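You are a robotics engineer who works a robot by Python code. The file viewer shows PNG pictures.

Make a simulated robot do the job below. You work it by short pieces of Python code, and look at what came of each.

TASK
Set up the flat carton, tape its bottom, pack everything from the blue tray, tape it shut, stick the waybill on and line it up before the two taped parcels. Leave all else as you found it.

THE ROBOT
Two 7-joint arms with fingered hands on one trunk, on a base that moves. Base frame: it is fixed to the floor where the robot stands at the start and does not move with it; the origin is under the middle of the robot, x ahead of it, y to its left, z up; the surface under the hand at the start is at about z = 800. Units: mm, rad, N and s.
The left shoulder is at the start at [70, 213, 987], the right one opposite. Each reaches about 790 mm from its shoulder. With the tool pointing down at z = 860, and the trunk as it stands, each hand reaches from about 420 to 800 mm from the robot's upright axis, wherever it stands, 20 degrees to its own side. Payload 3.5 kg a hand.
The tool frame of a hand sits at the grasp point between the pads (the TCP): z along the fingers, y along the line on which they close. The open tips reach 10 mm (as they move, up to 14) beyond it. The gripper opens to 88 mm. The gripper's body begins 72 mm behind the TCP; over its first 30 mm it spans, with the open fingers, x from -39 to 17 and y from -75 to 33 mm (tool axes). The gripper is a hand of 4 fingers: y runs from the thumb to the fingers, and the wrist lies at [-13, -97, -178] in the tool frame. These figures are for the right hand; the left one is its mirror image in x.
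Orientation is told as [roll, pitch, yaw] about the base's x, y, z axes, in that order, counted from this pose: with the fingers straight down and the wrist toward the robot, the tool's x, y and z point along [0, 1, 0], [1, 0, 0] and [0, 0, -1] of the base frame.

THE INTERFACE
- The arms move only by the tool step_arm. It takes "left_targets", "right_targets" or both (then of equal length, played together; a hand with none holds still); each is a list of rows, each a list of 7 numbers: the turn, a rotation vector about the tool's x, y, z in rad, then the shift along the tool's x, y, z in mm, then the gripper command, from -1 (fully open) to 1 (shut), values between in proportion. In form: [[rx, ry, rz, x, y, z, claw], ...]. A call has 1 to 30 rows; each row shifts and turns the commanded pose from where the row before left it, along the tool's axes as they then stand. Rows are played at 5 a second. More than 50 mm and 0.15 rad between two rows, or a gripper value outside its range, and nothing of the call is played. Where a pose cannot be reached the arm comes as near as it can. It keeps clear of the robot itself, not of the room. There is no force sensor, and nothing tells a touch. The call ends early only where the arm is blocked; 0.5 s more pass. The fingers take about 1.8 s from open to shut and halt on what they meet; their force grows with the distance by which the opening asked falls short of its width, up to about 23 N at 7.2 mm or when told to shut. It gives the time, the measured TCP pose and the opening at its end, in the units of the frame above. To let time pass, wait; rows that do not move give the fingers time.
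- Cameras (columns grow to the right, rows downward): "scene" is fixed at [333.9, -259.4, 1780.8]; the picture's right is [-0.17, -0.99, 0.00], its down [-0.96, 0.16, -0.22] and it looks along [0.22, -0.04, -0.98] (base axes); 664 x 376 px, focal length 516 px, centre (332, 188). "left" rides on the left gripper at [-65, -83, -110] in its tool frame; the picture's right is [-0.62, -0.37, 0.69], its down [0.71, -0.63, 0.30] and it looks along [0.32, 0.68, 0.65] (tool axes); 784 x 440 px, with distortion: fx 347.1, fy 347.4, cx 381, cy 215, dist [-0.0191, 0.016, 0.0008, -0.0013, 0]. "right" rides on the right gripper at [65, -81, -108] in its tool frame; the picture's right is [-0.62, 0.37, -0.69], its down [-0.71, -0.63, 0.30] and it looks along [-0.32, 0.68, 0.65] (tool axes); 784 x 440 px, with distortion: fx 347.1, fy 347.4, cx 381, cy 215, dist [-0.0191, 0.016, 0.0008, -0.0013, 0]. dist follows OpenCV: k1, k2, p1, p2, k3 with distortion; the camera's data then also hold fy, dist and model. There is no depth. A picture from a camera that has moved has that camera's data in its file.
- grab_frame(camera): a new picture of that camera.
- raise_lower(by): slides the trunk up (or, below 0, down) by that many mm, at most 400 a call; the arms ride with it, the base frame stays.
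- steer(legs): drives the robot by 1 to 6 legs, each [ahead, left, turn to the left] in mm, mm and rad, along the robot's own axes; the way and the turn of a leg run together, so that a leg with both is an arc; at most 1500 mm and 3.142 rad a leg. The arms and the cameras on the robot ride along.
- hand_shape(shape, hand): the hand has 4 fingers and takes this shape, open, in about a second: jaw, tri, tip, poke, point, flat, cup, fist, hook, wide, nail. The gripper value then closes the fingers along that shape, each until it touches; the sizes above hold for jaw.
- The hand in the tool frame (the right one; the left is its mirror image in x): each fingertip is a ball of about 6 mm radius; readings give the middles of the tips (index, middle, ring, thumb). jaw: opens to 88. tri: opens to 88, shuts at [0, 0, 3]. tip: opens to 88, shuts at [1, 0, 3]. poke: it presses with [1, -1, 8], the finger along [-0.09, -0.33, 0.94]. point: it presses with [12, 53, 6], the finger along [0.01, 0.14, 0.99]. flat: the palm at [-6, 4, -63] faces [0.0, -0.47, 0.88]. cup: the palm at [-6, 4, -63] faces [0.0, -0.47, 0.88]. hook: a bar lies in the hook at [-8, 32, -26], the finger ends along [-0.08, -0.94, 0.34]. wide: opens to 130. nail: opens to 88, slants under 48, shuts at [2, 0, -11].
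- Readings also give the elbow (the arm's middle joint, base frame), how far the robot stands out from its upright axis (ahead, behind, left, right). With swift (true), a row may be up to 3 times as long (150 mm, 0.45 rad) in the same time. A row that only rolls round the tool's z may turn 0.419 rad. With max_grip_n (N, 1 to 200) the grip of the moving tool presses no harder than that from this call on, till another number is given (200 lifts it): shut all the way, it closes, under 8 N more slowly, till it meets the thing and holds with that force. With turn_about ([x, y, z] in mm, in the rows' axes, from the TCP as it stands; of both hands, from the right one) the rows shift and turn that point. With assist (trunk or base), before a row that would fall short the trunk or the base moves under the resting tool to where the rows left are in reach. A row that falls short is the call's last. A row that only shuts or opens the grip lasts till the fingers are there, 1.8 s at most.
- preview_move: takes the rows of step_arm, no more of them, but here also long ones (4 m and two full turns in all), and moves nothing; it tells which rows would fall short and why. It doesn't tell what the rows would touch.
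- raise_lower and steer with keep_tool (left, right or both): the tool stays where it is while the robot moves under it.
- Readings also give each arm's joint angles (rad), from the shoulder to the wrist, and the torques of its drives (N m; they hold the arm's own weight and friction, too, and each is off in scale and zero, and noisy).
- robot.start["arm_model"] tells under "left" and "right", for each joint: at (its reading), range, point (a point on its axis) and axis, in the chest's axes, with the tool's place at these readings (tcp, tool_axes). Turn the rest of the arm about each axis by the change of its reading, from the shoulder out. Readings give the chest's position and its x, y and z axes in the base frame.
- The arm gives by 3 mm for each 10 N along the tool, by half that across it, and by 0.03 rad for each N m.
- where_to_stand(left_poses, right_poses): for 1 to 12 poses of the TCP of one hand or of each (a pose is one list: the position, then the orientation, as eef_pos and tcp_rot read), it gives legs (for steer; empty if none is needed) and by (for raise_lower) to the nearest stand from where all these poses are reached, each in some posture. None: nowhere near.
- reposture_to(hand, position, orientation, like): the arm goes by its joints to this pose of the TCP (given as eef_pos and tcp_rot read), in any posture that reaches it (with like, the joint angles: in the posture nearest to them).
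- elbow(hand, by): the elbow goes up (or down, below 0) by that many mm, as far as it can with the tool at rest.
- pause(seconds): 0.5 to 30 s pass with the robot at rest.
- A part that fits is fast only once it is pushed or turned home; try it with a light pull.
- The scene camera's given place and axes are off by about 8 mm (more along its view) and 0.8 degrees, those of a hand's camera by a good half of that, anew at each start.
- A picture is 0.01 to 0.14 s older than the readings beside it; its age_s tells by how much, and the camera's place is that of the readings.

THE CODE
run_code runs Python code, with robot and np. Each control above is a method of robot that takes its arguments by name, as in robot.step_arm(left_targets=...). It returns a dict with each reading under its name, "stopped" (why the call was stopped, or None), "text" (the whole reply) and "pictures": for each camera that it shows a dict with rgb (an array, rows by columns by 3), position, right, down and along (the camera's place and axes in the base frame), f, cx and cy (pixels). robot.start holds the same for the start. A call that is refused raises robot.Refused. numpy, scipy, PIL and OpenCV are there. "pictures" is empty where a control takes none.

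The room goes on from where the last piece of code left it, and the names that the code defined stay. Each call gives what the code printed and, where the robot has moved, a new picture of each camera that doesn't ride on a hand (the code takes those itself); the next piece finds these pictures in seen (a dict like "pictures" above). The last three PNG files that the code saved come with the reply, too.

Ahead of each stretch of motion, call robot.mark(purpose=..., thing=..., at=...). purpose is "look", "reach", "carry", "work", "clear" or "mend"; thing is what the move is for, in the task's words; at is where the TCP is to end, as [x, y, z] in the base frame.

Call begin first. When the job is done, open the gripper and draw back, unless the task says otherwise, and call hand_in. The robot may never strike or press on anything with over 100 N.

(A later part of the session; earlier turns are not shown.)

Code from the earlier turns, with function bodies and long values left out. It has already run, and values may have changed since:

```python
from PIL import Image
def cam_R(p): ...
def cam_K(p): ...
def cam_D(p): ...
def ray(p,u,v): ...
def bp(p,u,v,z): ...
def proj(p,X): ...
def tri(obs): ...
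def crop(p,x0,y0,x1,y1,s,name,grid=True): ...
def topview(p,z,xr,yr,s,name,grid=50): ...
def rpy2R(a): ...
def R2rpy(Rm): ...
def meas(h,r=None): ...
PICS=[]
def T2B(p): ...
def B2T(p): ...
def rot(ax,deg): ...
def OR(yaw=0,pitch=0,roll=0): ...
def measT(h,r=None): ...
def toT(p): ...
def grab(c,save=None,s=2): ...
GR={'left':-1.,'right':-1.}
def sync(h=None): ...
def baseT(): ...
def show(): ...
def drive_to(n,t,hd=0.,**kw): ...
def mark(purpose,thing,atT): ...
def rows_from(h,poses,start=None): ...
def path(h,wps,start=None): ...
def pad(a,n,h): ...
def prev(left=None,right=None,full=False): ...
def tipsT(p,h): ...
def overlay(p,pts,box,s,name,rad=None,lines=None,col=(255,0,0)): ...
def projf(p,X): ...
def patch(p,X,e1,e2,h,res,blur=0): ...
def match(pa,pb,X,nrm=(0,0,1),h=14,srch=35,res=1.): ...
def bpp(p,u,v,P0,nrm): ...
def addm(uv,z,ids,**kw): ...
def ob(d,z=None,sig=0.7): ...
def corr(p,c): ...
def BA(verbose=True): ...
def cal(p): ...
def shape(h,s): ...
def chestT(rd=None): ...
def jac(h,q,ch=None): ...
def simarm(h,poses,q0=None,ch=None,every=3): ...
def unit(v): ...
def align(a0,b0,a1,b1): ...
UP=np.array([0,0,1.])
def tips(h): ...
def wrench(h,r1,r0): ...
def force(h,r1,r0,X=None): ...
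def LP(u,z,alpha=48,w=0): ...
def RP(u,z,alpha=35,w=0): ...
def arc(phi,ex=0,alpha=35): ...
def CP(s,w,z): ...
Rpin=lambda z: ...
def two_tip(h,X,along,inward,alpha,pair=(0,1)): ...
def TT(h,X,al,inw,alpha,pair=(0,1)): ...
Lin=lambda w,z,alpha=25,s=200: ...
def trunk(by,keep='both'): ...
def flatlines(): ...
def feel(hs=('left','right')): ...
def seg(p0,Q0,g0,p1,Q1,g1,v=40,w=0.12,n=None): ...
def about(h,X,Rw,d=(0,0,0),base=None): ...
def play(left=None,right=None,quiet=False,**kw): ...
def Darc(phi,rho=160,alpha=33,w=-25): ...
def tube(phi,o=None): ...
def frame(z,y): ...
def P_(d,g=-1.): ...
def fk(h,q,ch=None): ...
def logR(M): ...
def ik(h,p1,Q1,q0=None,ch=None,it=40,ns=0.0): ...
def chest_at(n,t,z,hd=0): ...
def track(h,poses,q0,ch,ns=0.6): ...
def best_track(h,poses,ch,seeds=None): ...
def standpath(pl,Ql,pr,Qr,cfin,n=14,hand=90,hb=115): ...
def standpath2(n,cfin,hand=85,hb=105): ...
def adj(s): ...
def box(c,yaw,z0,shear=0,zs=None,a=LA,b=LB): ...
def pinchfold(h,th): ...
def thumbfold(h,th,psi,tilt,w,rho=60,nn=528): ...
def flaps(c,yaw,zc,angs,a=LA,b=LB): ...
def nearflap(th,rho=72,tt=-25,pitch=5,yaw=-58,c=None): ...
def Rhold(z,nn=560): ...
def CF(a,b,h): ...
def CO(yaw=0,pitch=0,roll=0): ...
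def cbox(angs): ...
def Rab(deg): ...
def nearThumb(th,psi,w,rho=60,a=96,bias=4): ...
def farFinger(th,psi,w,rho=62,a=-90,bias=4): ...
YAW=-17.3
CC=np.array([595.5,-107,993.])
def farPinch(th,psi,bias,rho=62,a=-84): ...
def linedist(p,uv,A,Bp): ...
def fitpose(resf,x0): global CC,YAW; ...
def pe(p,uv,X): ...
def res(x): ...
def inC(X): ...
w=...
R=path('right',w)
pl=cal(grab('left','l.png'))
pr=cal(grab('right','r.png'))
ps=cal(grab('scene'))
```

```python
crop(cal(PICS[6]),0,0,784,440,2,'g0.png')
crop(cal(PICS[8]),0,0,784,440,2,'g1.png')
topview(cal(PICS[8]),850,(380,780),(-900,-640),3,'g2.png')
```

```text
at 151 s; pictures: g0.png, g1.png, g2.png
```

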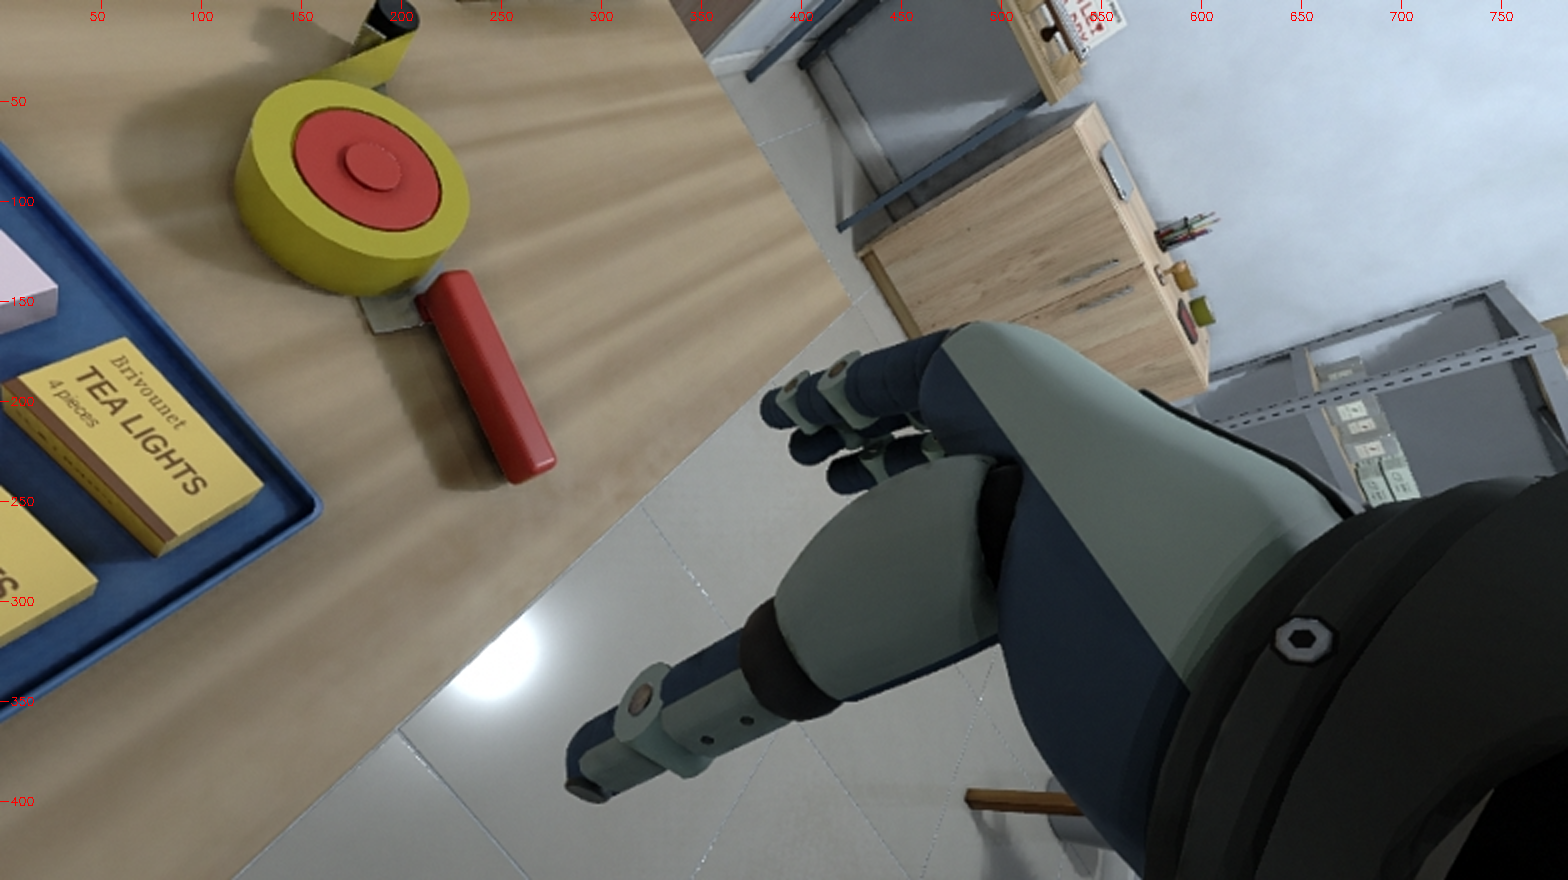

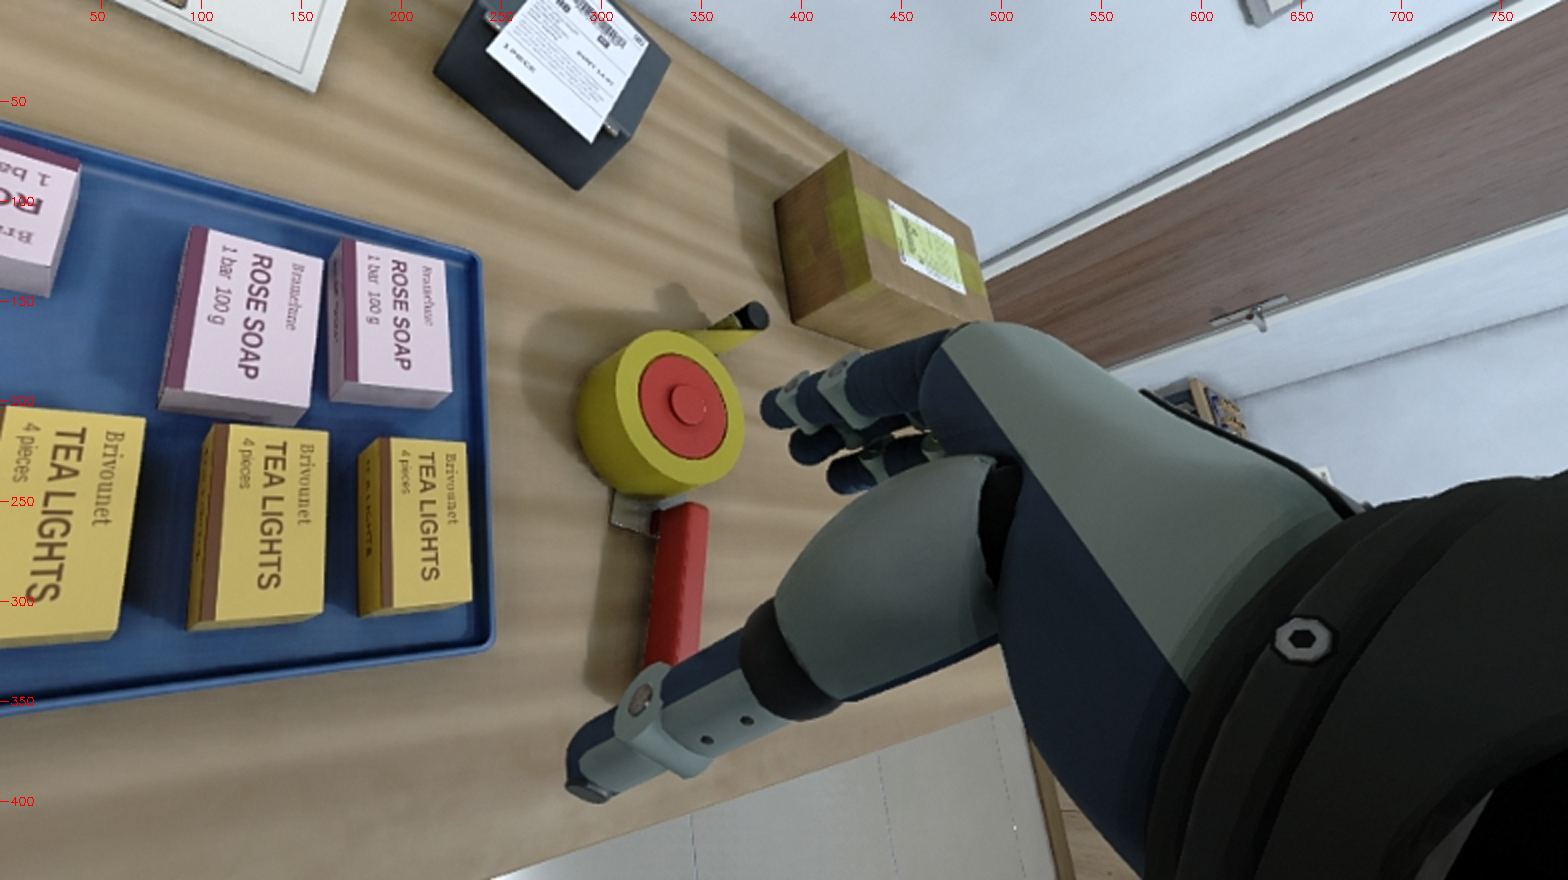

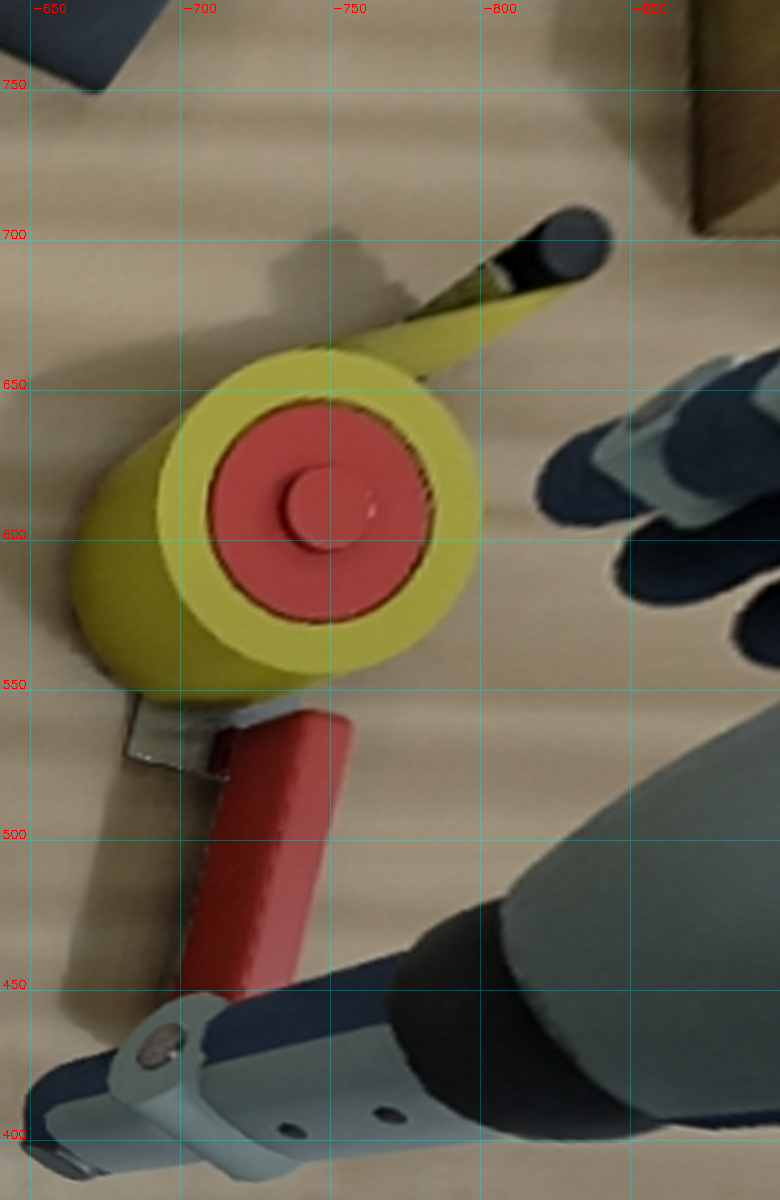

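```python
def gunR(psi,phi):
    f=rot('z',psi)@[1,0,0]; c,s=np.cos(np.radians(phi)),np.sin(np.radians(phi))
    u=c*f-s*UP; v=s*f+c*UP; return np.array([u,v,np.cross(u,v)]).T
def gripT(beta,gam=0,u0=-200,v0=35,w0=0):
    b=np.radians(beta); Q=rot('x',gam)@frame([np.sin(b),0,-np.cos(b)],[0,1,0]); return np.array([u0,v0,w0],float),Q
G0=(np.array([699,-832,828.]),rot('z',-12.2))
def hand_of(G,T): return G[0]+G[1]@T[0],G[1]@T[1]
def runposes(c,psi,ztop,T,ph=(55,55,20,10,-5)):
    f=rot('z',psi)@[1,0,0]; c=np.array([c[0],c[1],ztop]); out=[]
    key=[(142,-40,ph[0]),(142,11,ph[1]),(0,11,ph[2]),(-142,11,ph[3]),(-142,-50,ph[4])]
    for k0,k1 in zip(key[:-1],key[1:]):
        for s in np.linspace(0,1,4)[:-1]:
            x,z,p=np.array(k0)*(1-s)+np.array(k1)*s; out.append((*hand_of((c+f*x+UP*z,gunR(psi,p)),T),0))
    x,z,p=key[-1]; out.append((*hand_of((c+f*x+UP*z,gunR(psi,p)),T),0))
    return out
for beta in (0,30,45):
    T=gripT(beta); pk=hand_of(G0,T)
    for bt in (-200,-350):
      for cz in (1100,1215):
        o=best_track('right',[(*pk,0)],chest_at(0,bt,cz)); print('pick beta',beta,bt,cz,None if o is None else (np.round(o[0][0],2).tolist(),round(o[2],2),o[3]))
for beta in (0,30):
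  T=gripT(beta)
  for psi in (0,-20,-40,-60):
    for cz in (1000,1100,1215):
        o=best_track('right',runposes((600,-99),psi,997,T),chest_at(0,-200,cz)); print('run beta',beta,'psi',psi,cz,None if o is None else (round(o[2],2),o[3],np.round(o[0][0],1).tolist(),np.round(o[0][-1],1).tolist()))
```

```text
pick beta 0 -200 1100 None
pick beta 0 -200 1215 None
pick beta 0 -350 1100 ([2.0, 0.85, 0.25, 1.11, -0.06, -1.09, -1.94], np.float64(0.76), (0, 4))
pick beta 0 -350 1215 ([1.52, 0.79, 0.47, 0.8, -0.25, -1.07, -1.9], np.float64(0.45), (0, 4))
pick beta 30 -200 1100 ([1.86, 1.16, 0.37, 0.86, -0.3, -1.04, -2.31], np.float64(0.51), (0, 4))
pick beta 30 -200 1215 ([0.93, 0.63, -1.84, 0.34, -0.01, 1.53, 0.45], np.float64(-0.01), (0, 4))
pick beta 30 -350 1100 ([2.2, 0.72, -0.39, 1.52, -0.83, -0.37, -1.96], np.float64(0.64), (0, 5))
pick beta 30 -350 1215 ([1.74, 0.98, 0.23, 1.33, -0.47, -0.43, -2.29], np.float64(0.72), (0, 7))
pick beta 45 -200 1100 ([1.96, 1.29, 0.31, 1.06, -0.4, -0.83, -2.51], np.float64(0.5), (0, 7))
pick beta 45 -200 1215 ([0.89, 0.46, -1.6, 0.68, -0.13, 1.63, 0.06], np.float64(0.33), (0, 4))
pick beta 45 -350 1100 ([2.18, 0.76, -0.45, 1.64, -0.97, -0.12, -2.24], np.float64(0.5), (0, 5))
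pick beta 45 -350 1215 ([1.66, 1.03, 0.22, 1.4, -0.69, -0.22, -2.49], np.float64(0.51), (0, 7))
run beta 0 psi 0 1000 (np.float64(0.01), (9, 4), [2.1, -0.1, 0.2, 0.8, -1.0, 0.4, 0.7], [1.4, 0.5, 1.0, 2.3, -1.0, -0.3, -2.2])
run beta 0 psi 0 1100 (np.float64(0.12), (9, 4), [1.9, -0.1, 0.2, 0.8, -1.1, 0.5, 0.5], [1.1, 0.5, 0.9, 2.1, -1.0, -0.5, -2.3])
run beta 0 psi 0 1215 (np.float64(0.42), (9, 4), [1.2, 0.2, 1.6, 0.9, -0.5, -0.4, -0.6], [0.7, 0.4, 1.1, 1.6, -1.0, -0.8, -2.2])
run beta 0 psi -20 1000 (np.float64(0.29), (9, 4), [1.7, 0.4, 1.5, 1.4, -0.3, 0.4, -0.5], [1.1, 0.1, 1.2, 2.1, -1.0, 0.1, -2.7])
run beta 0 psi -20 1100 (np.float64(0.37), (6, 5), [1.5, 0.4, 1.4, 1.4, -0.5, 0.3, -0.6], [0.8, 0.1, 1.1, 1.9, -1.0, -0.2, -2.6])
run beta 0 psi -20 1215 (np.float64(0.38), (6, 5), [1.3, 0.3, 1.4, 1.2, -0.7, 0.2, -0.8], [0.5, 0.1, 1.2, 1.4, -1.0, -0.5, -2.5])
run beta 0 psi -40 1000 None
run beta 0 psi -40 1100 (np.float64(0.0), (9, 2), [1.6, 0.3, 1.3, 1.6, -0.8, 0.9, -0.9], [0.6, -0.3, 1.3, 1.3, -1.1, -0.1, -2.7])
run beta 0 psi -40 1215 (np.float64(0.0), (12, 2), [1.5, 0.2, 0.9, 1.4, -1.1, 0.9, -0.9], [0.2, -0.4, 1.7, 0.9, -0.8, -0.8, -2.8])
run beta 0 psi -60 1000 None
run beta 0 psi -60 1100 None
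run beta 0 psi -60 1215 None
run beta 30 psi 0 1000 None
run beta 30 psi 0 1100 None
run beta 30 psi 0 1215 (np.float64(0.17), (9, 7), [1.8, 0.2, 0.8, 1.3, -0.5, 0.4, -0.3], [0.4, 0.4, 1.2, 1.7, -1.1, -0.7, -2.7])
run beta 30 psi -20 1000 None
run beta 30 psi -20 1100 None
run beta 30 psi -20 1215 None
run beta 30 psi -40 1000 None
run beta 30 psi -40 1100 None
run beta 30 psi -40 1215 None
run beta 30 psi -60 1000 None
run beta 30 psi -60 1100 None
run beta 30 psi -60 1215 None
at 151 s; pictures: none, as the robot has not moved
```

```python
import time
def gripT(beta,gam=0,u0=-200,v0=35,w0=0,sup=False):
    b=np.radians(beta); Q=rot('x',gam)@frame([np.sin(b),0,-np.cos(b)],[0,-1 if sup else 1,0]); return np.array([u0,v0,w0],float),Q
t0=time.time()
for sup in (False,True):
  for beta in (0,30):
    T=gripT(beta,sup=sup)
    if sup:
        for bt in (-350,-500,-700):
            o=best_track('right',[(*hand_of(G0,T),0)],chest_at(0,bt,1150)); print('pick sup beta',beta,bt,None if o is None else (np.round(o[0][0],2).tolist(),round(o[2],2),o[3]))
    for psi in (-110,-70,0,25,50,70):
      s=''
      for bt in (-200,-400):
        o=best_track('right',runposes((600,-99),psi,997,T)[::3],chest_at(0,bt,1215),seeds=[[2.2,.3,-.5,1.6,-.3,0,0],[1.4,.5,1.2,1.6,0,0,0]]); s+=f' | bt {bt} '+str(None if o is None else (round(float(o[2]),2),o[3],np.round(o[0][0],1).tolist(),np.round(o[0][-1],1).tolist()))
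      print('sup',sup,'beta',beta,'psi',psi,s)
print(time.time()-t0)
```

```text
sup False beta 0 psi -110  | bt -200 None | bt -400 None
sup False beta 0 psi -70  | bt -200 None | bt -400 None
sup False beta 0 psi 0  | bt -200 (0.4, (3, 4), [1.1, 0.2, 1.9, 0.9, -0.3, -0.5, -0.9], [0.6, 0.5, 1.3, 1.7, -0.8, -0.9, -2.3]) | bt -400 None
sup False beta 0 psi 25  | bt -200 None | bt -400 None
sup False beta 0 psi 50  | bt -200 None | bt -400 None
sup False beta 0 psi 70  | bt -200 None | bt -400 None
sup False beta 30 psi -110  | bt -200 None | bt -400 None
sup False beta 30 psi -70  | bt -200 None | bt -400 None
sup False beta 30 psi 0  | bt -200 (0.17, (3, 7), [1.3, 0.4, 1.7, 1.4, -0.1, 0.2, -1.0], [0.4, 0.4, 1.2, 1.7, -1.1, -0.7, -2.7]) | bt -400 None
sup False beta 30 psi 25  | bt -200 (0.28, (3, 4), [1.4, 0.2, 1.7, 0.9, 0.0, -0.5, -1.0], [0.5, 0.8, 1.5, 1.7, -1.0, -1.2, -2.0]) | bt -400 None
sup False beta 30 psi 50  | bt -200 None | bt -400 None
sup False beta 30 psi 70  | bt -200 None | bt -400 None
pick sup beta 0 -350 ([1.92, 0.05, -0.12, 1.37, 0.65, -0.54, 1.35], np.float64(0.45), (0, 2))
pick sup beta 0 -500 ([1.88, -0.09, 0.3, 1.31, 1.08, -0.57, 1.37], np.float64(0.31), (0, 2))
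pick sup beta 0 -700 ([1.4, -0.4, -0.36, 0.19, -1.39, -1.8, -2.68], np.float64(-0.16), (0, 4))
sup True beta 0 psi -110  | bt -200 None | bt -400 None
sup True beta 0 psi -70  | bt -200 None | bt -400 None
sup True beta 0 psi 0  | bt -200 None | bt -400 None
sup True beta 0 psi 25  | bt -200 None | bt -400 None
sup True beta 0 psi 50  | bt -200 None | bt -400 None
sup True beta 0 psi 70  | bt -200 None | bt -400 None
pick sup beta 30 -350 ([1.97, 0.15, 0.05, 1.74, 0.8, 0.19, 1.81], np.float64(0.55), (0, 2))
pick sup beta 30 -500 ([1.91, -0.09, 0.38, 1.7, 1.12, 0.01, 2.02], np.float64(0.31), (0, 2))
pick sup beta 30 -700 None
sup True beta 30 psi -110  | bt -200 None | bt -400 None
sup True beta 30 psi -70  | bt -200 None | bt -400 None
sup True beta 30 psi 0  | bt -200 None | bt -400 None
sup True beta 30 psi 25  | bt -200 None | bt -400 None
sup True beta 30 psi 50  | bt -200 None | bt -400 None
sup True beta 30 psi 70  | bt -200 None | bt -400 None
22.470993518829346
at 151 s; pictures: none, as the robot has not moved
```

```python
p6=cal(PICS[6]); p8=cal(PICS[8])
def gam(name,g=0.6):
    im=np.array(Image.open(name)).astype(float)/255; Image.fromarray((im**g*255).astype(np.uint8)).save(name)
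crop(p6,150,0,230,56,14,'g0.png'); gam('g0.png')
crop(p8,325,135,405,191,14,'g1.png'); gam('g1.png')
ims=[]
for i in (107,110,77,80,83,72):
    if i<len(PICS):
        p=cal(PICS[i]); uv=proj(p,np.array([[680,-810,830.]]))[0].astype(int); print(i,p['position'],uv)
pp=cal(PICS[[i for i in range(len(PICS)) if PICS[i]['rgb'].shape[1]>700 and abs(PICS[i]['position'][2]-1100)<60 and PICS[i]['position'][1]<-60][-2]])
print(pp['id'],pp['position']); uv=proj(pp,np.array([[680,-810,830.]]))[0].astype(int); print(uv)
crop(pp,uv[0]-45,max(0,uv[1]-40),uv[0]+45,min(440,uv[1]+30),12,'g2.png'); gam('g2.png')
```

```text
107 [ 402.3 -130.6 1772.9] [720 218]
110 [ 498.1  -90.9 1106.4] [472 433]
77 [ 478.7   69.2 1136.9] [298 127]
80 [ 478.    78.5 1077.7] [323 147]
83 [ 477.7   81.4 1123.9] [337 158]
72 [ 512.4  130.7 1178.8] [254 100]
110 [ 498.1  -90.9 1106.4]
[472 433]
at 151 s; pictures: g0.png, g1.png, g2.png
```

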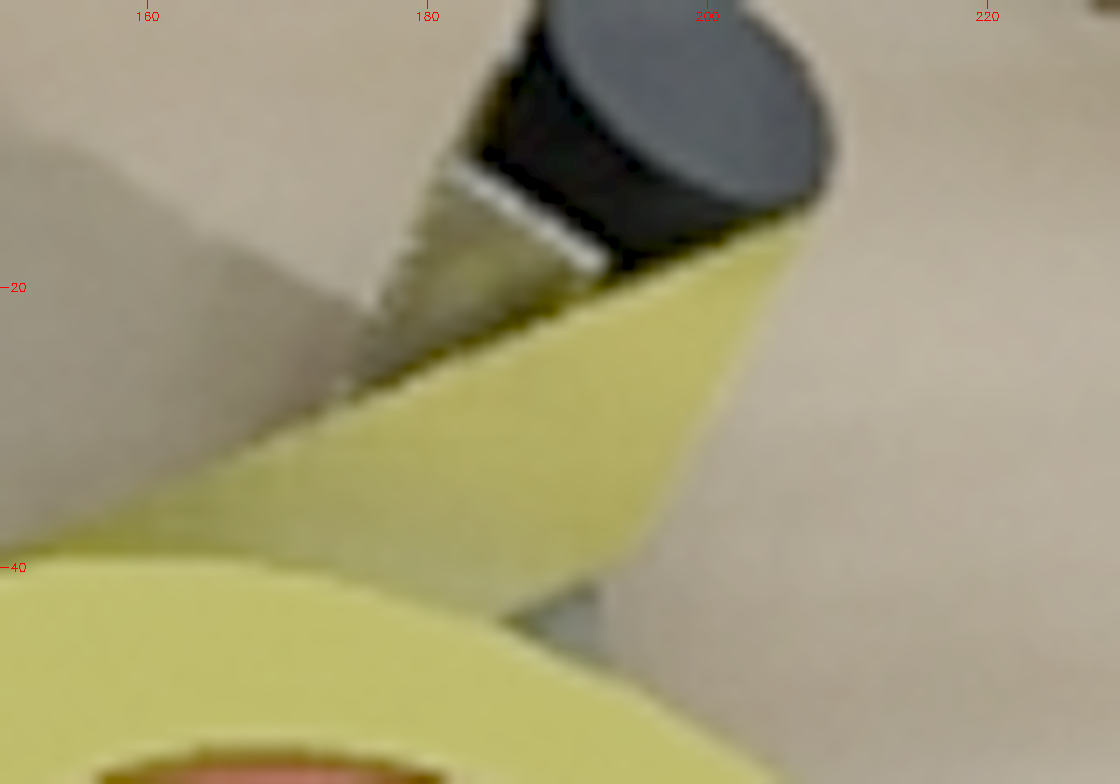

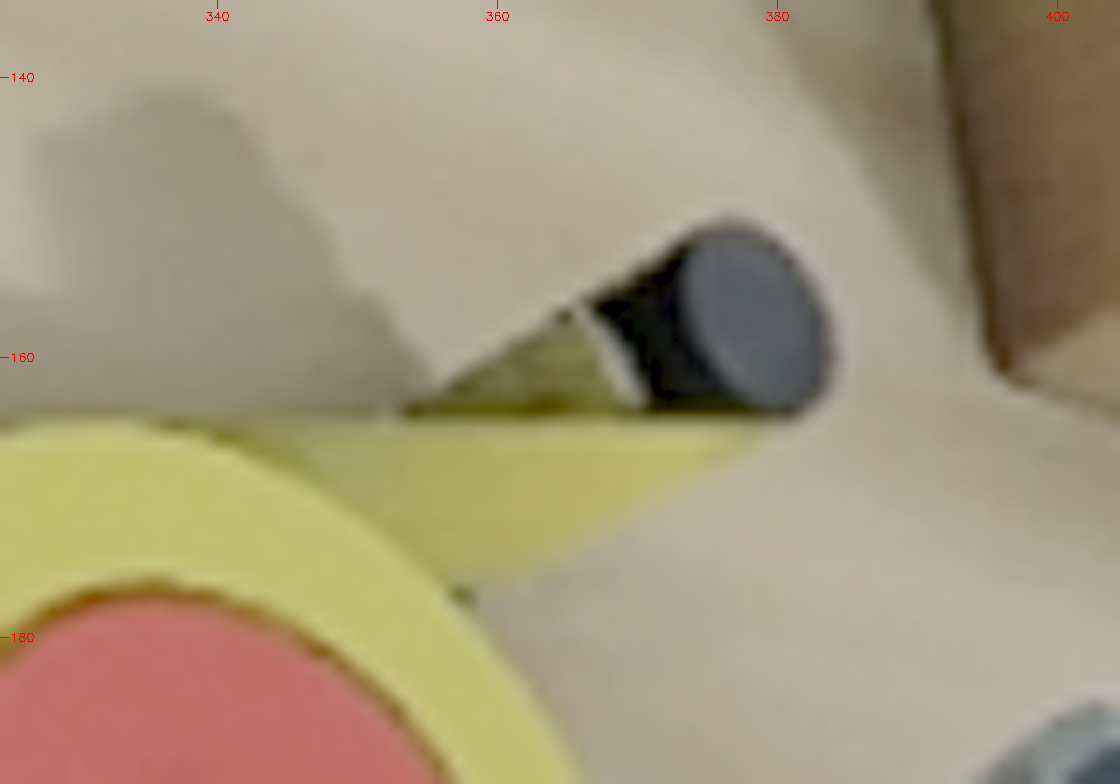

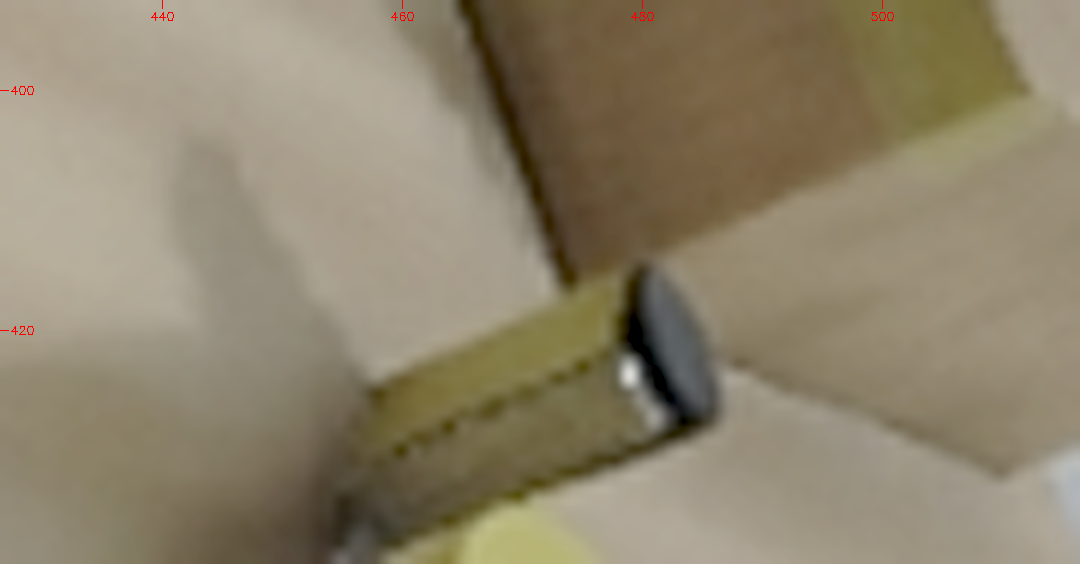

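```python
p110=cal(PICS[110])
def px(x0,y0,s,X,Y): return (X/s+x0-.5,Y/s+y0-.5)
print('roller top',tri([(p6,*px(150,0,14,690,92)),(p8,*px(325,135,14,755,320)),(p110,*px(427,393,12,677,342))]))
print('blade edge top',tri([(p6,*px(150,0,14,452,160)),(p8,*px(325,135,14,572,312)),(p110,*px(427,393,12,628,358))]))
print('blade root top',tri([(p6,*px(150,0,14,605,268)),(p8,*px(325,135,14,645,412)),(p110,*px(427,393,12,660,425))]))
def runposes(c,psi,ztop,T,key=None,n=2):
    f=rot('z',psi)@[1,0,0]; c=np.array([c[0],c[1],ztop]); out=[]
    key=key or [(142,-40,50),(142,11,50),(0,11,38),(-142,11,22),(-142,-45,20),(-142,-45,58)]
    for k0,k1 in zip(key[:-1],key[1:]):
        for s in np.linspace(0,1,n+1)[:-1]:
            x,z,p=np.array(k0)*(1-s)+np.array(k1)*s; out.append((*hand_of((c+f*x+UP*z,gunR(psi,p)),T),0))
    x,z,p=key[-1]; out.append((*hand_of((c+f*x+UP*z,gunR(psi,p)),T),0))
    return out
SE=[[1.3,.3,1.5,1.3,-.4,0,-.6]]
for beta in (0,20):
  T=gripT(beta)
  for psi in (-20,-10,0,10):
    for c in ((580,-100),(580,-170),(640,-100),(640,-170)):
        s=''
        for cz in (1150,1230):
            q,e,P=ik('right',*runposes(c,psi,997,T)[0][:2],np.array(SE[0]),chest_at(0,-200,cz),ns=.6)
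            o=track('right',runposes(c,psi,997,T),q,chest_at(0,-200,cz)); s+=f' | {cz}: e {o[1]:.0f} m {o[2]:.2f} {o[3]}'
        print(beta,psi,c,s)
```

```text
roller top (array([ 696.7, -828.3,  852.5]), [0.7695875989518364, 0.28160715380623375, 0.6598362938650942])
blade edge top (array([ 689.9, -799.1,  854.1]), [0.9079177925442586, 1.1776032617548862, 0.38233570864944283])
blade root top (array([ 682.1, -809.7,  851.4]), [0.3381596641940847, 0.6124171461913176, 0.9479201726040436])
0 -20 (580, -100)  | 1150: e 0 m 0.31 (10, 4) | 1230: e 0 m 0.39 (5, 5)
0 -20 (580, -170)  | 1150: e 0 m 0.09 (10, 4) | 1230: e 0 m 0.23 (10, 4)
0 -20 (640, -100)  | 1150: e 0 m 0.39 (5, 5) | 1230: e 0 m 0.38 (5, 5)
0 -20 (640, -170)  | 1150: e 0 m 0.27 (6, 4) | 1230: e 0 m 0.39 (5, 5)
0 -10 (580, -100)  | 1150: e 0 m 0.17 (6, 4) | 1230: e 0 m 0.30 (10, 4)
0 -10 (580, -170)  | 1150: e 3 m 0.00 (6, 4) | 1230: e 0 m 0.14 (10, 4)
0 -10 (640, -100)  | 1150: e 0 m 0.33 (6, 4) | 1230: e 0 m 0.33 (0, 4)
0 -10 (640, -170)  | 1150: e 0 m 0.16 (6, 4) | 1230: e 0 m 0.33 (10, 4)
0 0 (580, -100)  | 1150: e 0 m 0.07 (6, 4) | 1230: e 0 m 0.25 (10, 4)
0 0 (580, -170)  | 1150: e 8 m 0.00 (6, 4) | 1230: e 0 m 0.15 (10, 4)
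0 0 (640, -100)  | 1150: e 0 m 0.26 (6, 4) | 1230: e 0 m 0.06 (0, 4)
0 0 (640, -170)  | 1150: e 0 m 0.15 (6, 4) | 1230: e 0 m 0.12 (0, 4)
0 10 (580, -100)  | 1150: e 0 m 0.08 (6, 4) | 1230: e 0 m 0.29 (10, 4)
0 10 (580, -170)  | 1150: e 0 m 0.04 (6, 4) | 1230: e 0 m 0.24 (10, 4)
0 10 (640, -100)  | 1150: e 8 m -0.09 (2, 4) | 1230: e 24 m 0.01 (0, 4)
0 10 (640, -170)  | 1150: e 0 m 0.04 (0, 4) | 1230: e 13 m -0.15 (2, 4)
20 -20 (580, -100)  | 1150: e 12 m 0.00 (6, 5) | 1230: e 0 m 0.04 (6, 7)
20 -20 (580, -170)  | 1150: e 21 m 0.00 (6, 5) | 1230: e 0 m 0.00 (6, 7)
20 -20 (640, -100)  | 1150: e 0 m 0.08 (6, 7) | 1230: e 0 m 0.24 (6, 7)
20 -20 (640, -170)  | 1150: e 0 m 0.03 (6, 7) | 1230: e 0 m 0.22 (6, 7)
20 -10 (580, -100)  | 1150: e 2 m 0.00 (6, 5) | 1230: e 0 m 0.16 (10, 4)
20 -10 (580, -170)  | 1150: e 30 m 0.00 (5, 4) | 1230: e 6 m 0.00 (10, 4)
20 -10 (640, -100)  | 1150: e 0 m 0.19 (6, 4) | 1230: e 0 m 0.32 (10, 4)
20 -10 (640, -170)  | 1150: e 2 m 0.00 (6, 4) | 1230: e 0 m 0.15 (10, 4)
20 0 (580, -100)  | 1150: e 20 m 0.00 (6, 4) | 1230: e 0 m 0.07 (10, 4)
20 0 (580, -170)  | 1150: e 46 m 0.00 (5, 4) | 1230: e 12 m 0.00 (6, 4)
20 0 (640, -100)  | 1150: e 0 m 0.05 (6, 4) | 1230: e 0 m 0.24 (6, 4)
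20 0 (640, -170)  | 1150: e 14 m 0.00 (6, 4) | 1230: e 0 m 0.12 (6, 4)
20 10 (580, -100)  | 1150: e 27 m 0.00 (6, 4) | 1230: e 0 m 0.06 (6, 4)
20 10 (580, -170)  | 1150: e 36 m 0.00 (6, 4) | 1230: e 0 m 0.01 (6, 4)
20 10 (640, -100)  | 1150: e 0 m 0.05 (6, 4) | 1230: e 0 m 0.23 (6, 4)
20 10 (640, -170)  | 1150: e 0 m 0.00 (6, 4) | 1230: e 0 m 0.19 (6, 4)
at 151 s; pictures: none, as the robot has not moved
```

```python
def res(x):
    return [pe(ps,px(200,70,4,372,122),CF(131,88,4)),pe(ps,px(200,70,4,928,450),CF(-131,88,4)),
            linedist(pl,(784,256),CF(131,-90,3),CF(-131,-90,3)),linedist(pl,(420,436),CF(131,-90,3),CF(-131,-90,3)),
            linedist(pl,(352,436),CF(131,-90,3),CF(131,0,3)),linedist(pr,(345,436),CF(-131,-90,3),CF(-131,0,3)),linedist(pr,(376,362),CF(-131,-90,3),CF(-131,0,3))]
fitpose(res,[])
print(inC(tips('left')),inC(tips('right')))
```

```text
CC [584.  -94.3 993. ] YAW -21.7 rest [] res [-5.8  2.4 -1.1  1.1 -4.1 -1.3 -7.5  0.5  1.1]
[[ 78.3 -22.9  15.8]
 [ 92.6 -24.5  14.8]
 [105.6 -28.6  17.6]
 [ 81.4 -36.4   8.5]] [[ -86.    34.7   14.9]
 [-100.7   35.2   13.4]
 [-114.7   34.8   16.6]
 [ -92.9  -20.4   13.4]]
at 151 s; pictures: none, as the robot has not moved
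```

```python
CC=np.array([586,-97.5,993.]); YAW=-22.
def flapPt(side,th,rho,a,off,c=None,yaw=None):
    t=np.radians(th); c=CC if c is None else c; yaw=YAW if yaw is None else yaw
    return c+rot('z',yaw)@np.array([side*(89-rho*np.sin(t)+off*np.cos(t)),a,2+rho*np.cos(t)+off*np.sin(t)])
def jawtips(h,w):
    s=1 if h=='right' else -1; y=w/2+6
    return np.array([[5.3*s,y,2.4],[-9.2*s,y,3.5],[-23*s,y-.5,0.2],[0,-y-.3,2.8]])
def flapGap(X,side,th,c,yaw):
    v=(X-c)@rot('z',-yaw).T; t=np.radians(th); b=side*v[...,0]-89; h=v[...,2]-2
    return b*np.cos(t)+h*np.sin(t), -b*np.sin(t)+h*np.cos(t), v[...,1]   # offset, rho, a
Lw=[];Rw=[]
c1=np.array([603,-100,993.]); y1=-107
steps=[(th,0) for th in (82,74,66,59)]+[(58,s) for s in (1-np.cos(np.linspace(0,np.pi,17)[1:]))/2]
for k,(th,s) in enumerate(steps):
    c=CC+(c1-CC)*s; yw=YAW+(y1-YAW)*s; u=min(1,(k+1)/4)
    QL=OR(-14-41*s,-28); tl=jawtips('left',3); pL=flapPt(-1,th,63,84,6,c,yw)-QL@tl[0]
    o,rho,a=flapGap(pL+tl@QL.T,-1,th,c,yw); pL=pL+UP*max(0,6-o.min())/np.sin(np.radians(th))
    wR=42+46*u; QR=OR(-20-4*s,0); tr=jawtips('right',wR); pR=flapPt(1,th,60,-88,6,c,yw)-QR@tr[0]
    o2,rho2,a2=flapGap(pR+tr@QR.T,1,th,c,yw); pR=pR+UP*max(0,6-o2[:3].min())/np.sin(np.radians(th))
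    o3=flapGap(pR+tr[3]@QR.T,-1,th,c,yw)
    Lw.append((pL,QL,GR['left'])); Rw.append((pR,QR,1-2*wR/88))
    if k%2==1: print(k,th,round(yw),pL,pR,'L off',o,'thumbR',np.round(o3))
r=prev(Lw,Rw)
```

```text
1 74 -22 [ 583.3   -1.3 1020.3] [ 545.6 -183.3 1020.7] L off [6.  5.5 9.1 2.6] thumbR [ 10.  49. -96.]
3 59 -22 [ 575.9    1.7 1031.3] [ 541.9 -182.2 1034.2] L off [ 6.   5.9 10.2  6.7] thumbR [ 16.  44. -97.]
5 58 -25 [ 581.4    2.1 1032.1] [ 537.7 -182.6 1034.6] L off [ 6.   6.2 10.7  7. ] thumbR [  15.   46. -102.]
7 58 -34 [ 598.6    1.  1032.1] [ 524.1 -181.2 1034.3] L off [ 6.   6.8 11.9  7.1] thumbR [  13.   48. -117.]
9 58 -48 [ 623.5   -5.2 1032.1] [ 504.6 -174.5 1034.3] L off [ 6.   7.7 13.7  7.2] thumbR [   8.   56. -138.]
11 58 -64 [ 650.2  -18.9 1032.1] [ 484.5 -160.1 1034.3] L off [ 6.   8.8 15.6  7.1] thumbR [  -1.   70. -160.]
13 58 -81 [ 672.3  -38.4 1032.1] [ 469.4 -139.7 1034.3] L off [ 6.   9.7 17.4  6.9] thumbR [ -12.   89. -176.]
15 58 -95 [ 686.2  -58.3 1032.1] [ 461.5 -118.8 1034.3] L off [ 6.  10.5 18.7  6.6] thumbR [ -24.  107. -185.]
17 58 -104 [ 692.8  -72.9 1032.1] [ 459.2 -103.7 1034.3] L off [ 6.  10.9 19.5  6.3] thumbR [ -32.  119. -188.]
19 58 -107 [ 694.6  -78.1 1032.1] [ 458.9  -98.3 1034.3] L off [ 6.  11.1 19.7  6.2] thumbR [ -34.  124. -188.]
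right hand would fall short: row 16, 17, 18 (row 16: the arm would meet the robot's body; short by 10.0 mm and 0.0 rad; no clear posture reaches the last pose from here; it does with the base 71.0 mm ahead and 71.0 to the left; it does with the tool turned by [0.175, 0.192, 0.0] rad about the base axes; with assist the robot looks for a place from which the rows are in reach)
left fingertips at the last pose, as now bent (base frame): [[626.0, -310.0, 1034.0], [639.0, -306.0, 1034.0], [652.0, -301.0, 1037.0], [627.0, -296.0, 1027.0]]
right fingertips at the last pose, as now bent (base frame): [[423.0, -255.0, 1033.0], [414.0, -266.0, 1032.0], [403.0, -276.0, 1036.0], [379.0, -222.0, 1033.0]]
at 151 s; pictures: scene
```

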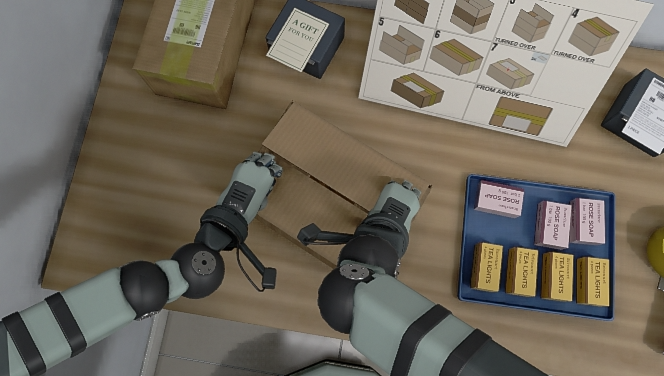

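```python
Lw=[];Rw=[]
c1=np.array([608,-103,993.]); y1=-107
for k,(th,s) in enumerate(steps):
    c=CC+(c1-CC)*s; yw=YAW+(y1-YAW)*s; u=min(1,(k+1)/4)
    QL=OR(-14-41*s,-28); tl=jawtips('left',3); pL=flapPt(-1,th,63,84,6,c,yw)-QL@tl[0]
    o,rho,a=flapGap(pL+tl@QL.T,-1,th,c,yw); pL=pL+UP*max(0,6-o.min())/np.sin(np.radians(th))
    wR=42+46*u; QR=OR(-20+40*s,0); tr=jawtips('right',wR); pR=flapPt(1,th,60,-88,6,c,yw)-QR@tr[0]
    o2,rho2,a2=flapGap(pR+tr@QR.T,1,th,c,yw); pR=pR+UP*max(0,6-o2[:3].min())/np.sin(np.radians(th))
    o3=flapGap(pR+tr[3]@QR.T,-1,th,c,yw)
    Lw.append((pL,QL,GR['left'])); Rw.append((pR,QR,1-2*wR/88))
    if 5<k<12: print(k,np.round(o3),end=' ')
r=prev(Lw,Rw)
```

```text
6 [  13.   48. -115.] 7 [  11.   52. -128.] 8 [   7.   58. -142.] 9 [   0.   68. -157.] 10 [  -8.   81. -171.] 11 [ -18.   97. -181.] every row is in reach
left fingertips at the last pose, as now bent (base frame): [[630.0, -314.0, 1034.0], [643.0, -310.0, 1034.0], [656.0, -305.0, 1037.0], [631.0, -300.0, 1027.0]]
right fingertips at the last pose, as now bent (base frame): [[420.0, -276.0, 1033.0], [422.0, -290.0, 1032.0], [421.0, -304.0, 1036.0], [366.0, -282.0, 1033.0]]
at 151 s; pictures: scene
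```

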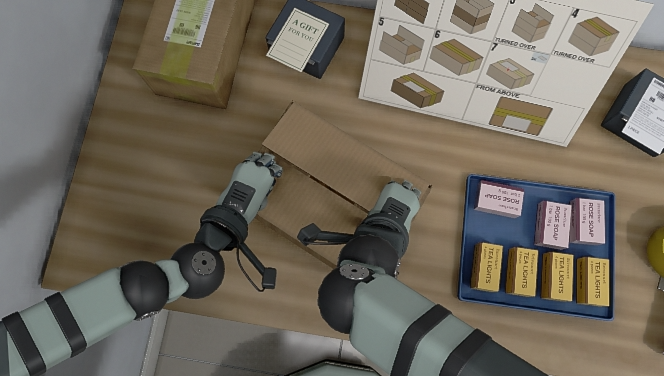

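```python
mark('work','turn the carton so that its bottom seam points toward the robot',Lw[-1][0])
CC0,YAW0=CC.copy(),YAW
play(Lw[:10],Rw[:10])
s=steps[9][1]; CC=CC0+(c1-CC0)*s; YAW=YAW0+(y1-YAW0)*s
pl=cal(grab('left')); pr=cal(grab('right')); ps=cal(grab('scene'))
overlay(ps,None,(200,60,470,310),4,'s.png',lines=cbox((90,90,58,58)))
overlay(pl,None,(0,0,784,440),1.5,'l.png',lines=cbox((90,90,58,58))) if 0 else overlay(pl,None,(0,0,784,440),2,'l.png',lines=cbox((90,90,58,58)))
overlay(pr,None,(0,0,784,440),2,'r.png',lines=cbox((90,90,58,58)))
```

```text
left [ 623.5   -5.6 1034.6] rpy [ -0.3 -28.  -26.3] w 3.4 jaw elb [ 257.2  238.  1272.4]  err [-1.5  0.5  2.5] [-0.2  0.1  0.2]
right [ 501.6 -187.2 1034.9] rpy [ 0.1 -0.1 -8. ] w 83.6 jaw elb [ 315.8 -375.  1378.5]  err [-2.8  0.   0.6] [ 0.  -0.1 -0.4]
t 154.5 base [-4.777, -196.759, -0.004] chest z 1216.2 stopped None
at 154 s; pictures: scene, s.png, l.png, r.png
```

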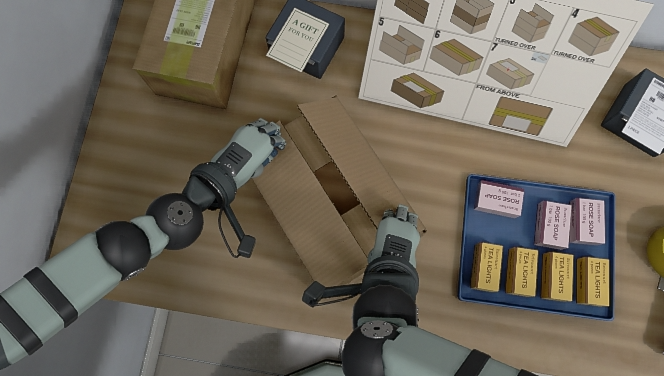

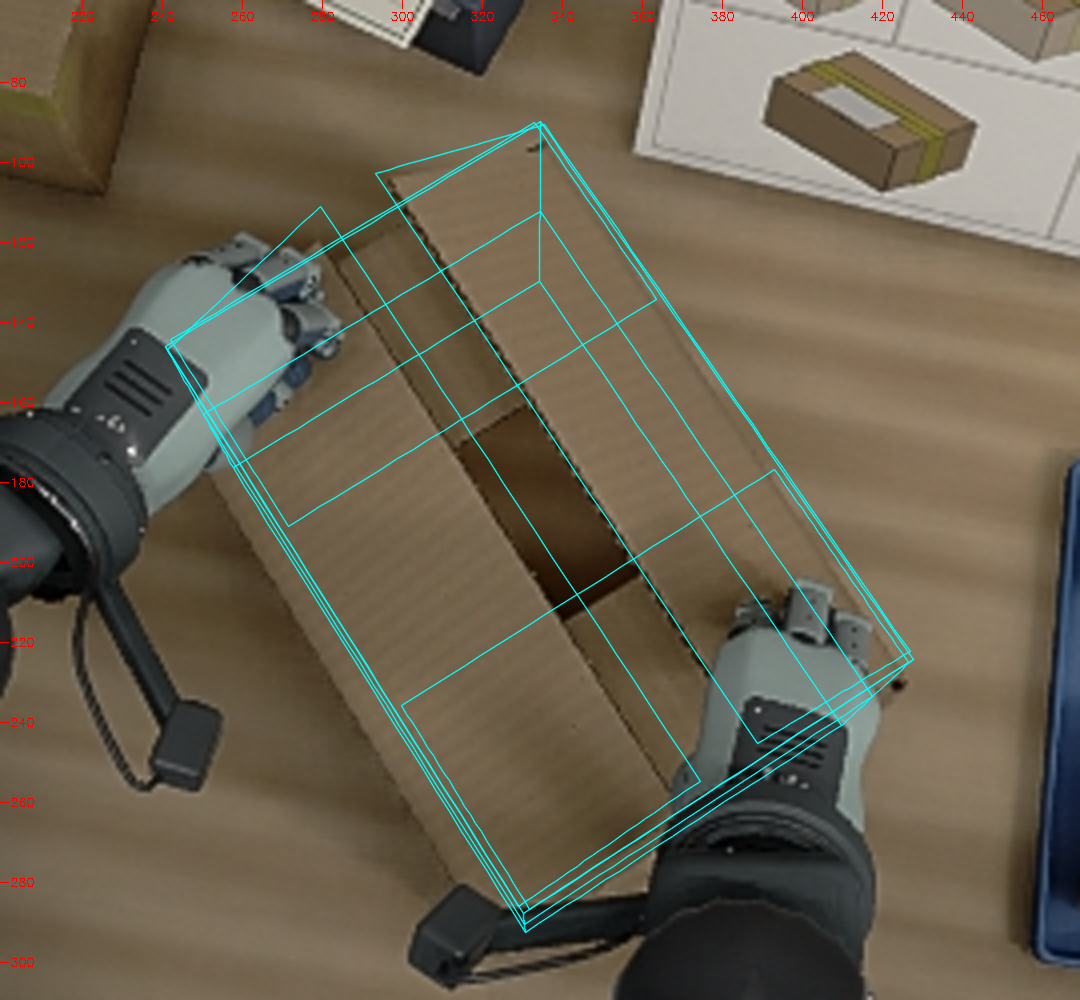

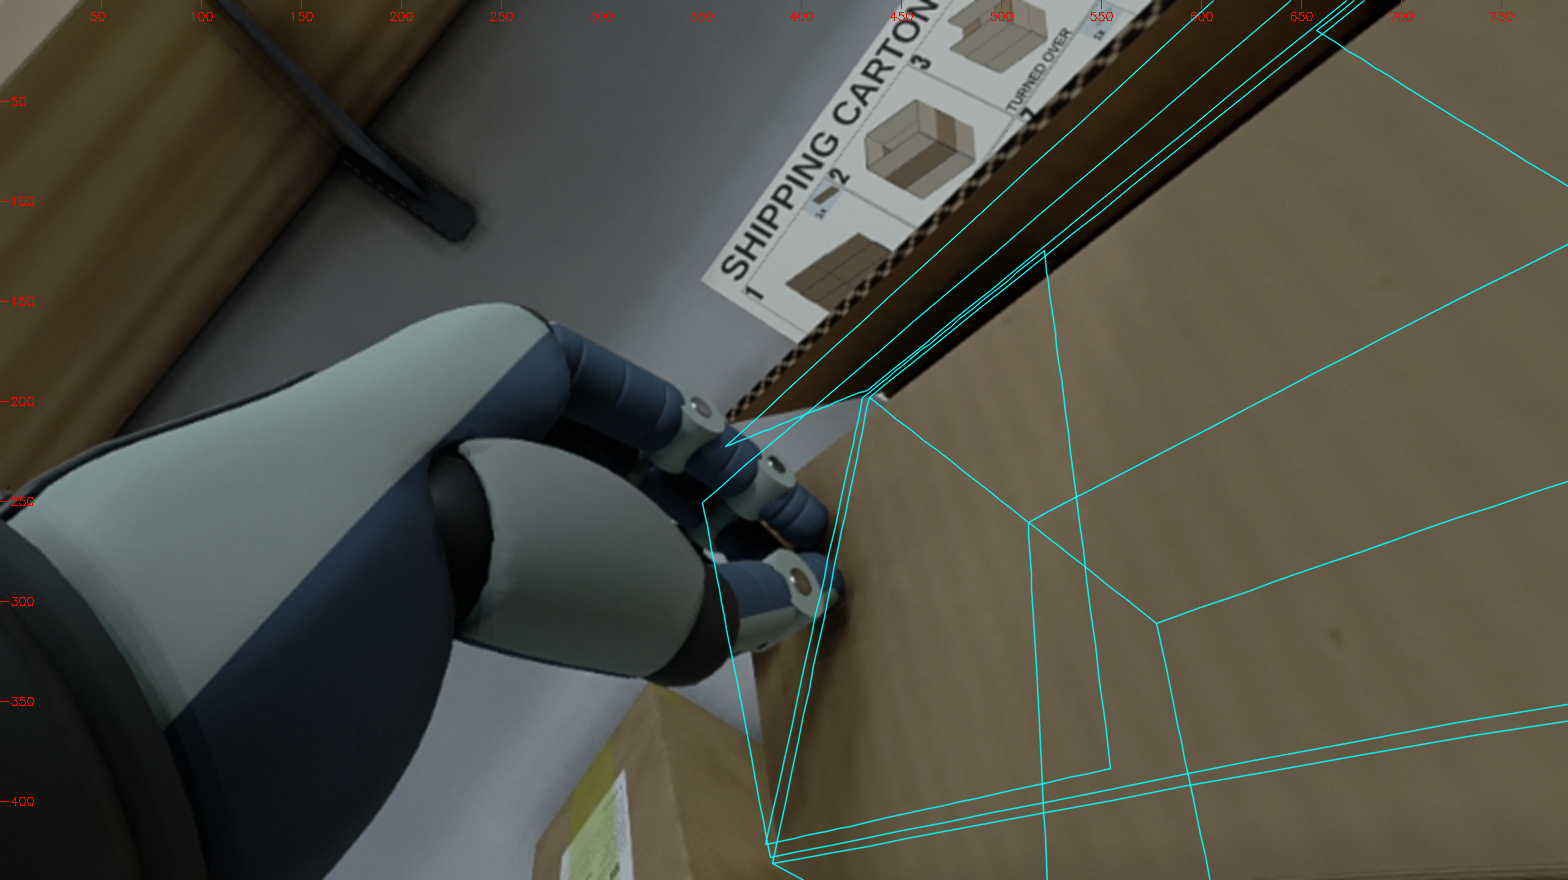

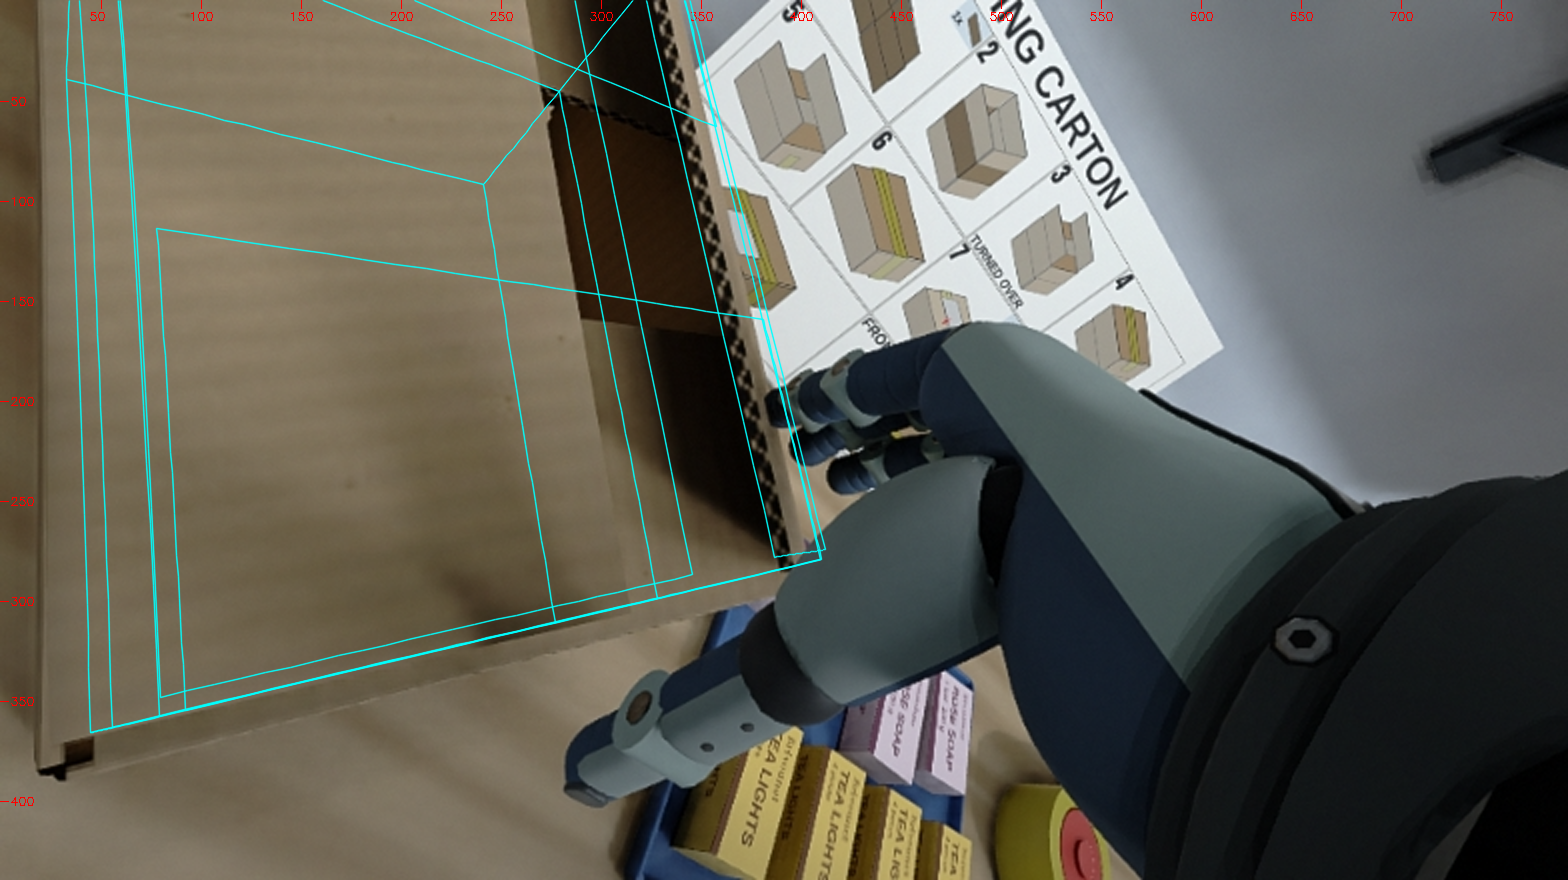

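```python
play(Lw[10:],Rw[10:])
CC=c1.copy(); YAW=y1
pl=cal(grab('left')); pr=cal(grab('right')); ps=cal(grab('scene'))
overlay(ps,None,(200,60,470,310),4,'s.png',lines=cbox((90,90,58,58)))
crop(pl,0,0,784,440,2,'l.png');crop(pr,0,0,784,440,2,'r.png')
```

```text
left [ 698.7  -81.6 1033.5] rpy [ -0.1 -27.7 -54.6] w 1.2 jaw elb [ 337.7  139.7 1240.6]  err [-0.9 -0.5  1.4] [0.2 0.2 0.4]
right [ 465.  -137.9 1035.1] rpy [ 0.2 -0.1 19.9] w 85.3 jaw elb [ 313.3 -391.8 1382. ]  err [-1.6  1.   0.8] [ 0.2 -0.  -0.1]
t 156.9 base [-4.777, -196.759, -0.004] chest z 1216.2 stopped None
at 157 s; pictures: scene, s.png, l.png, r.png
```

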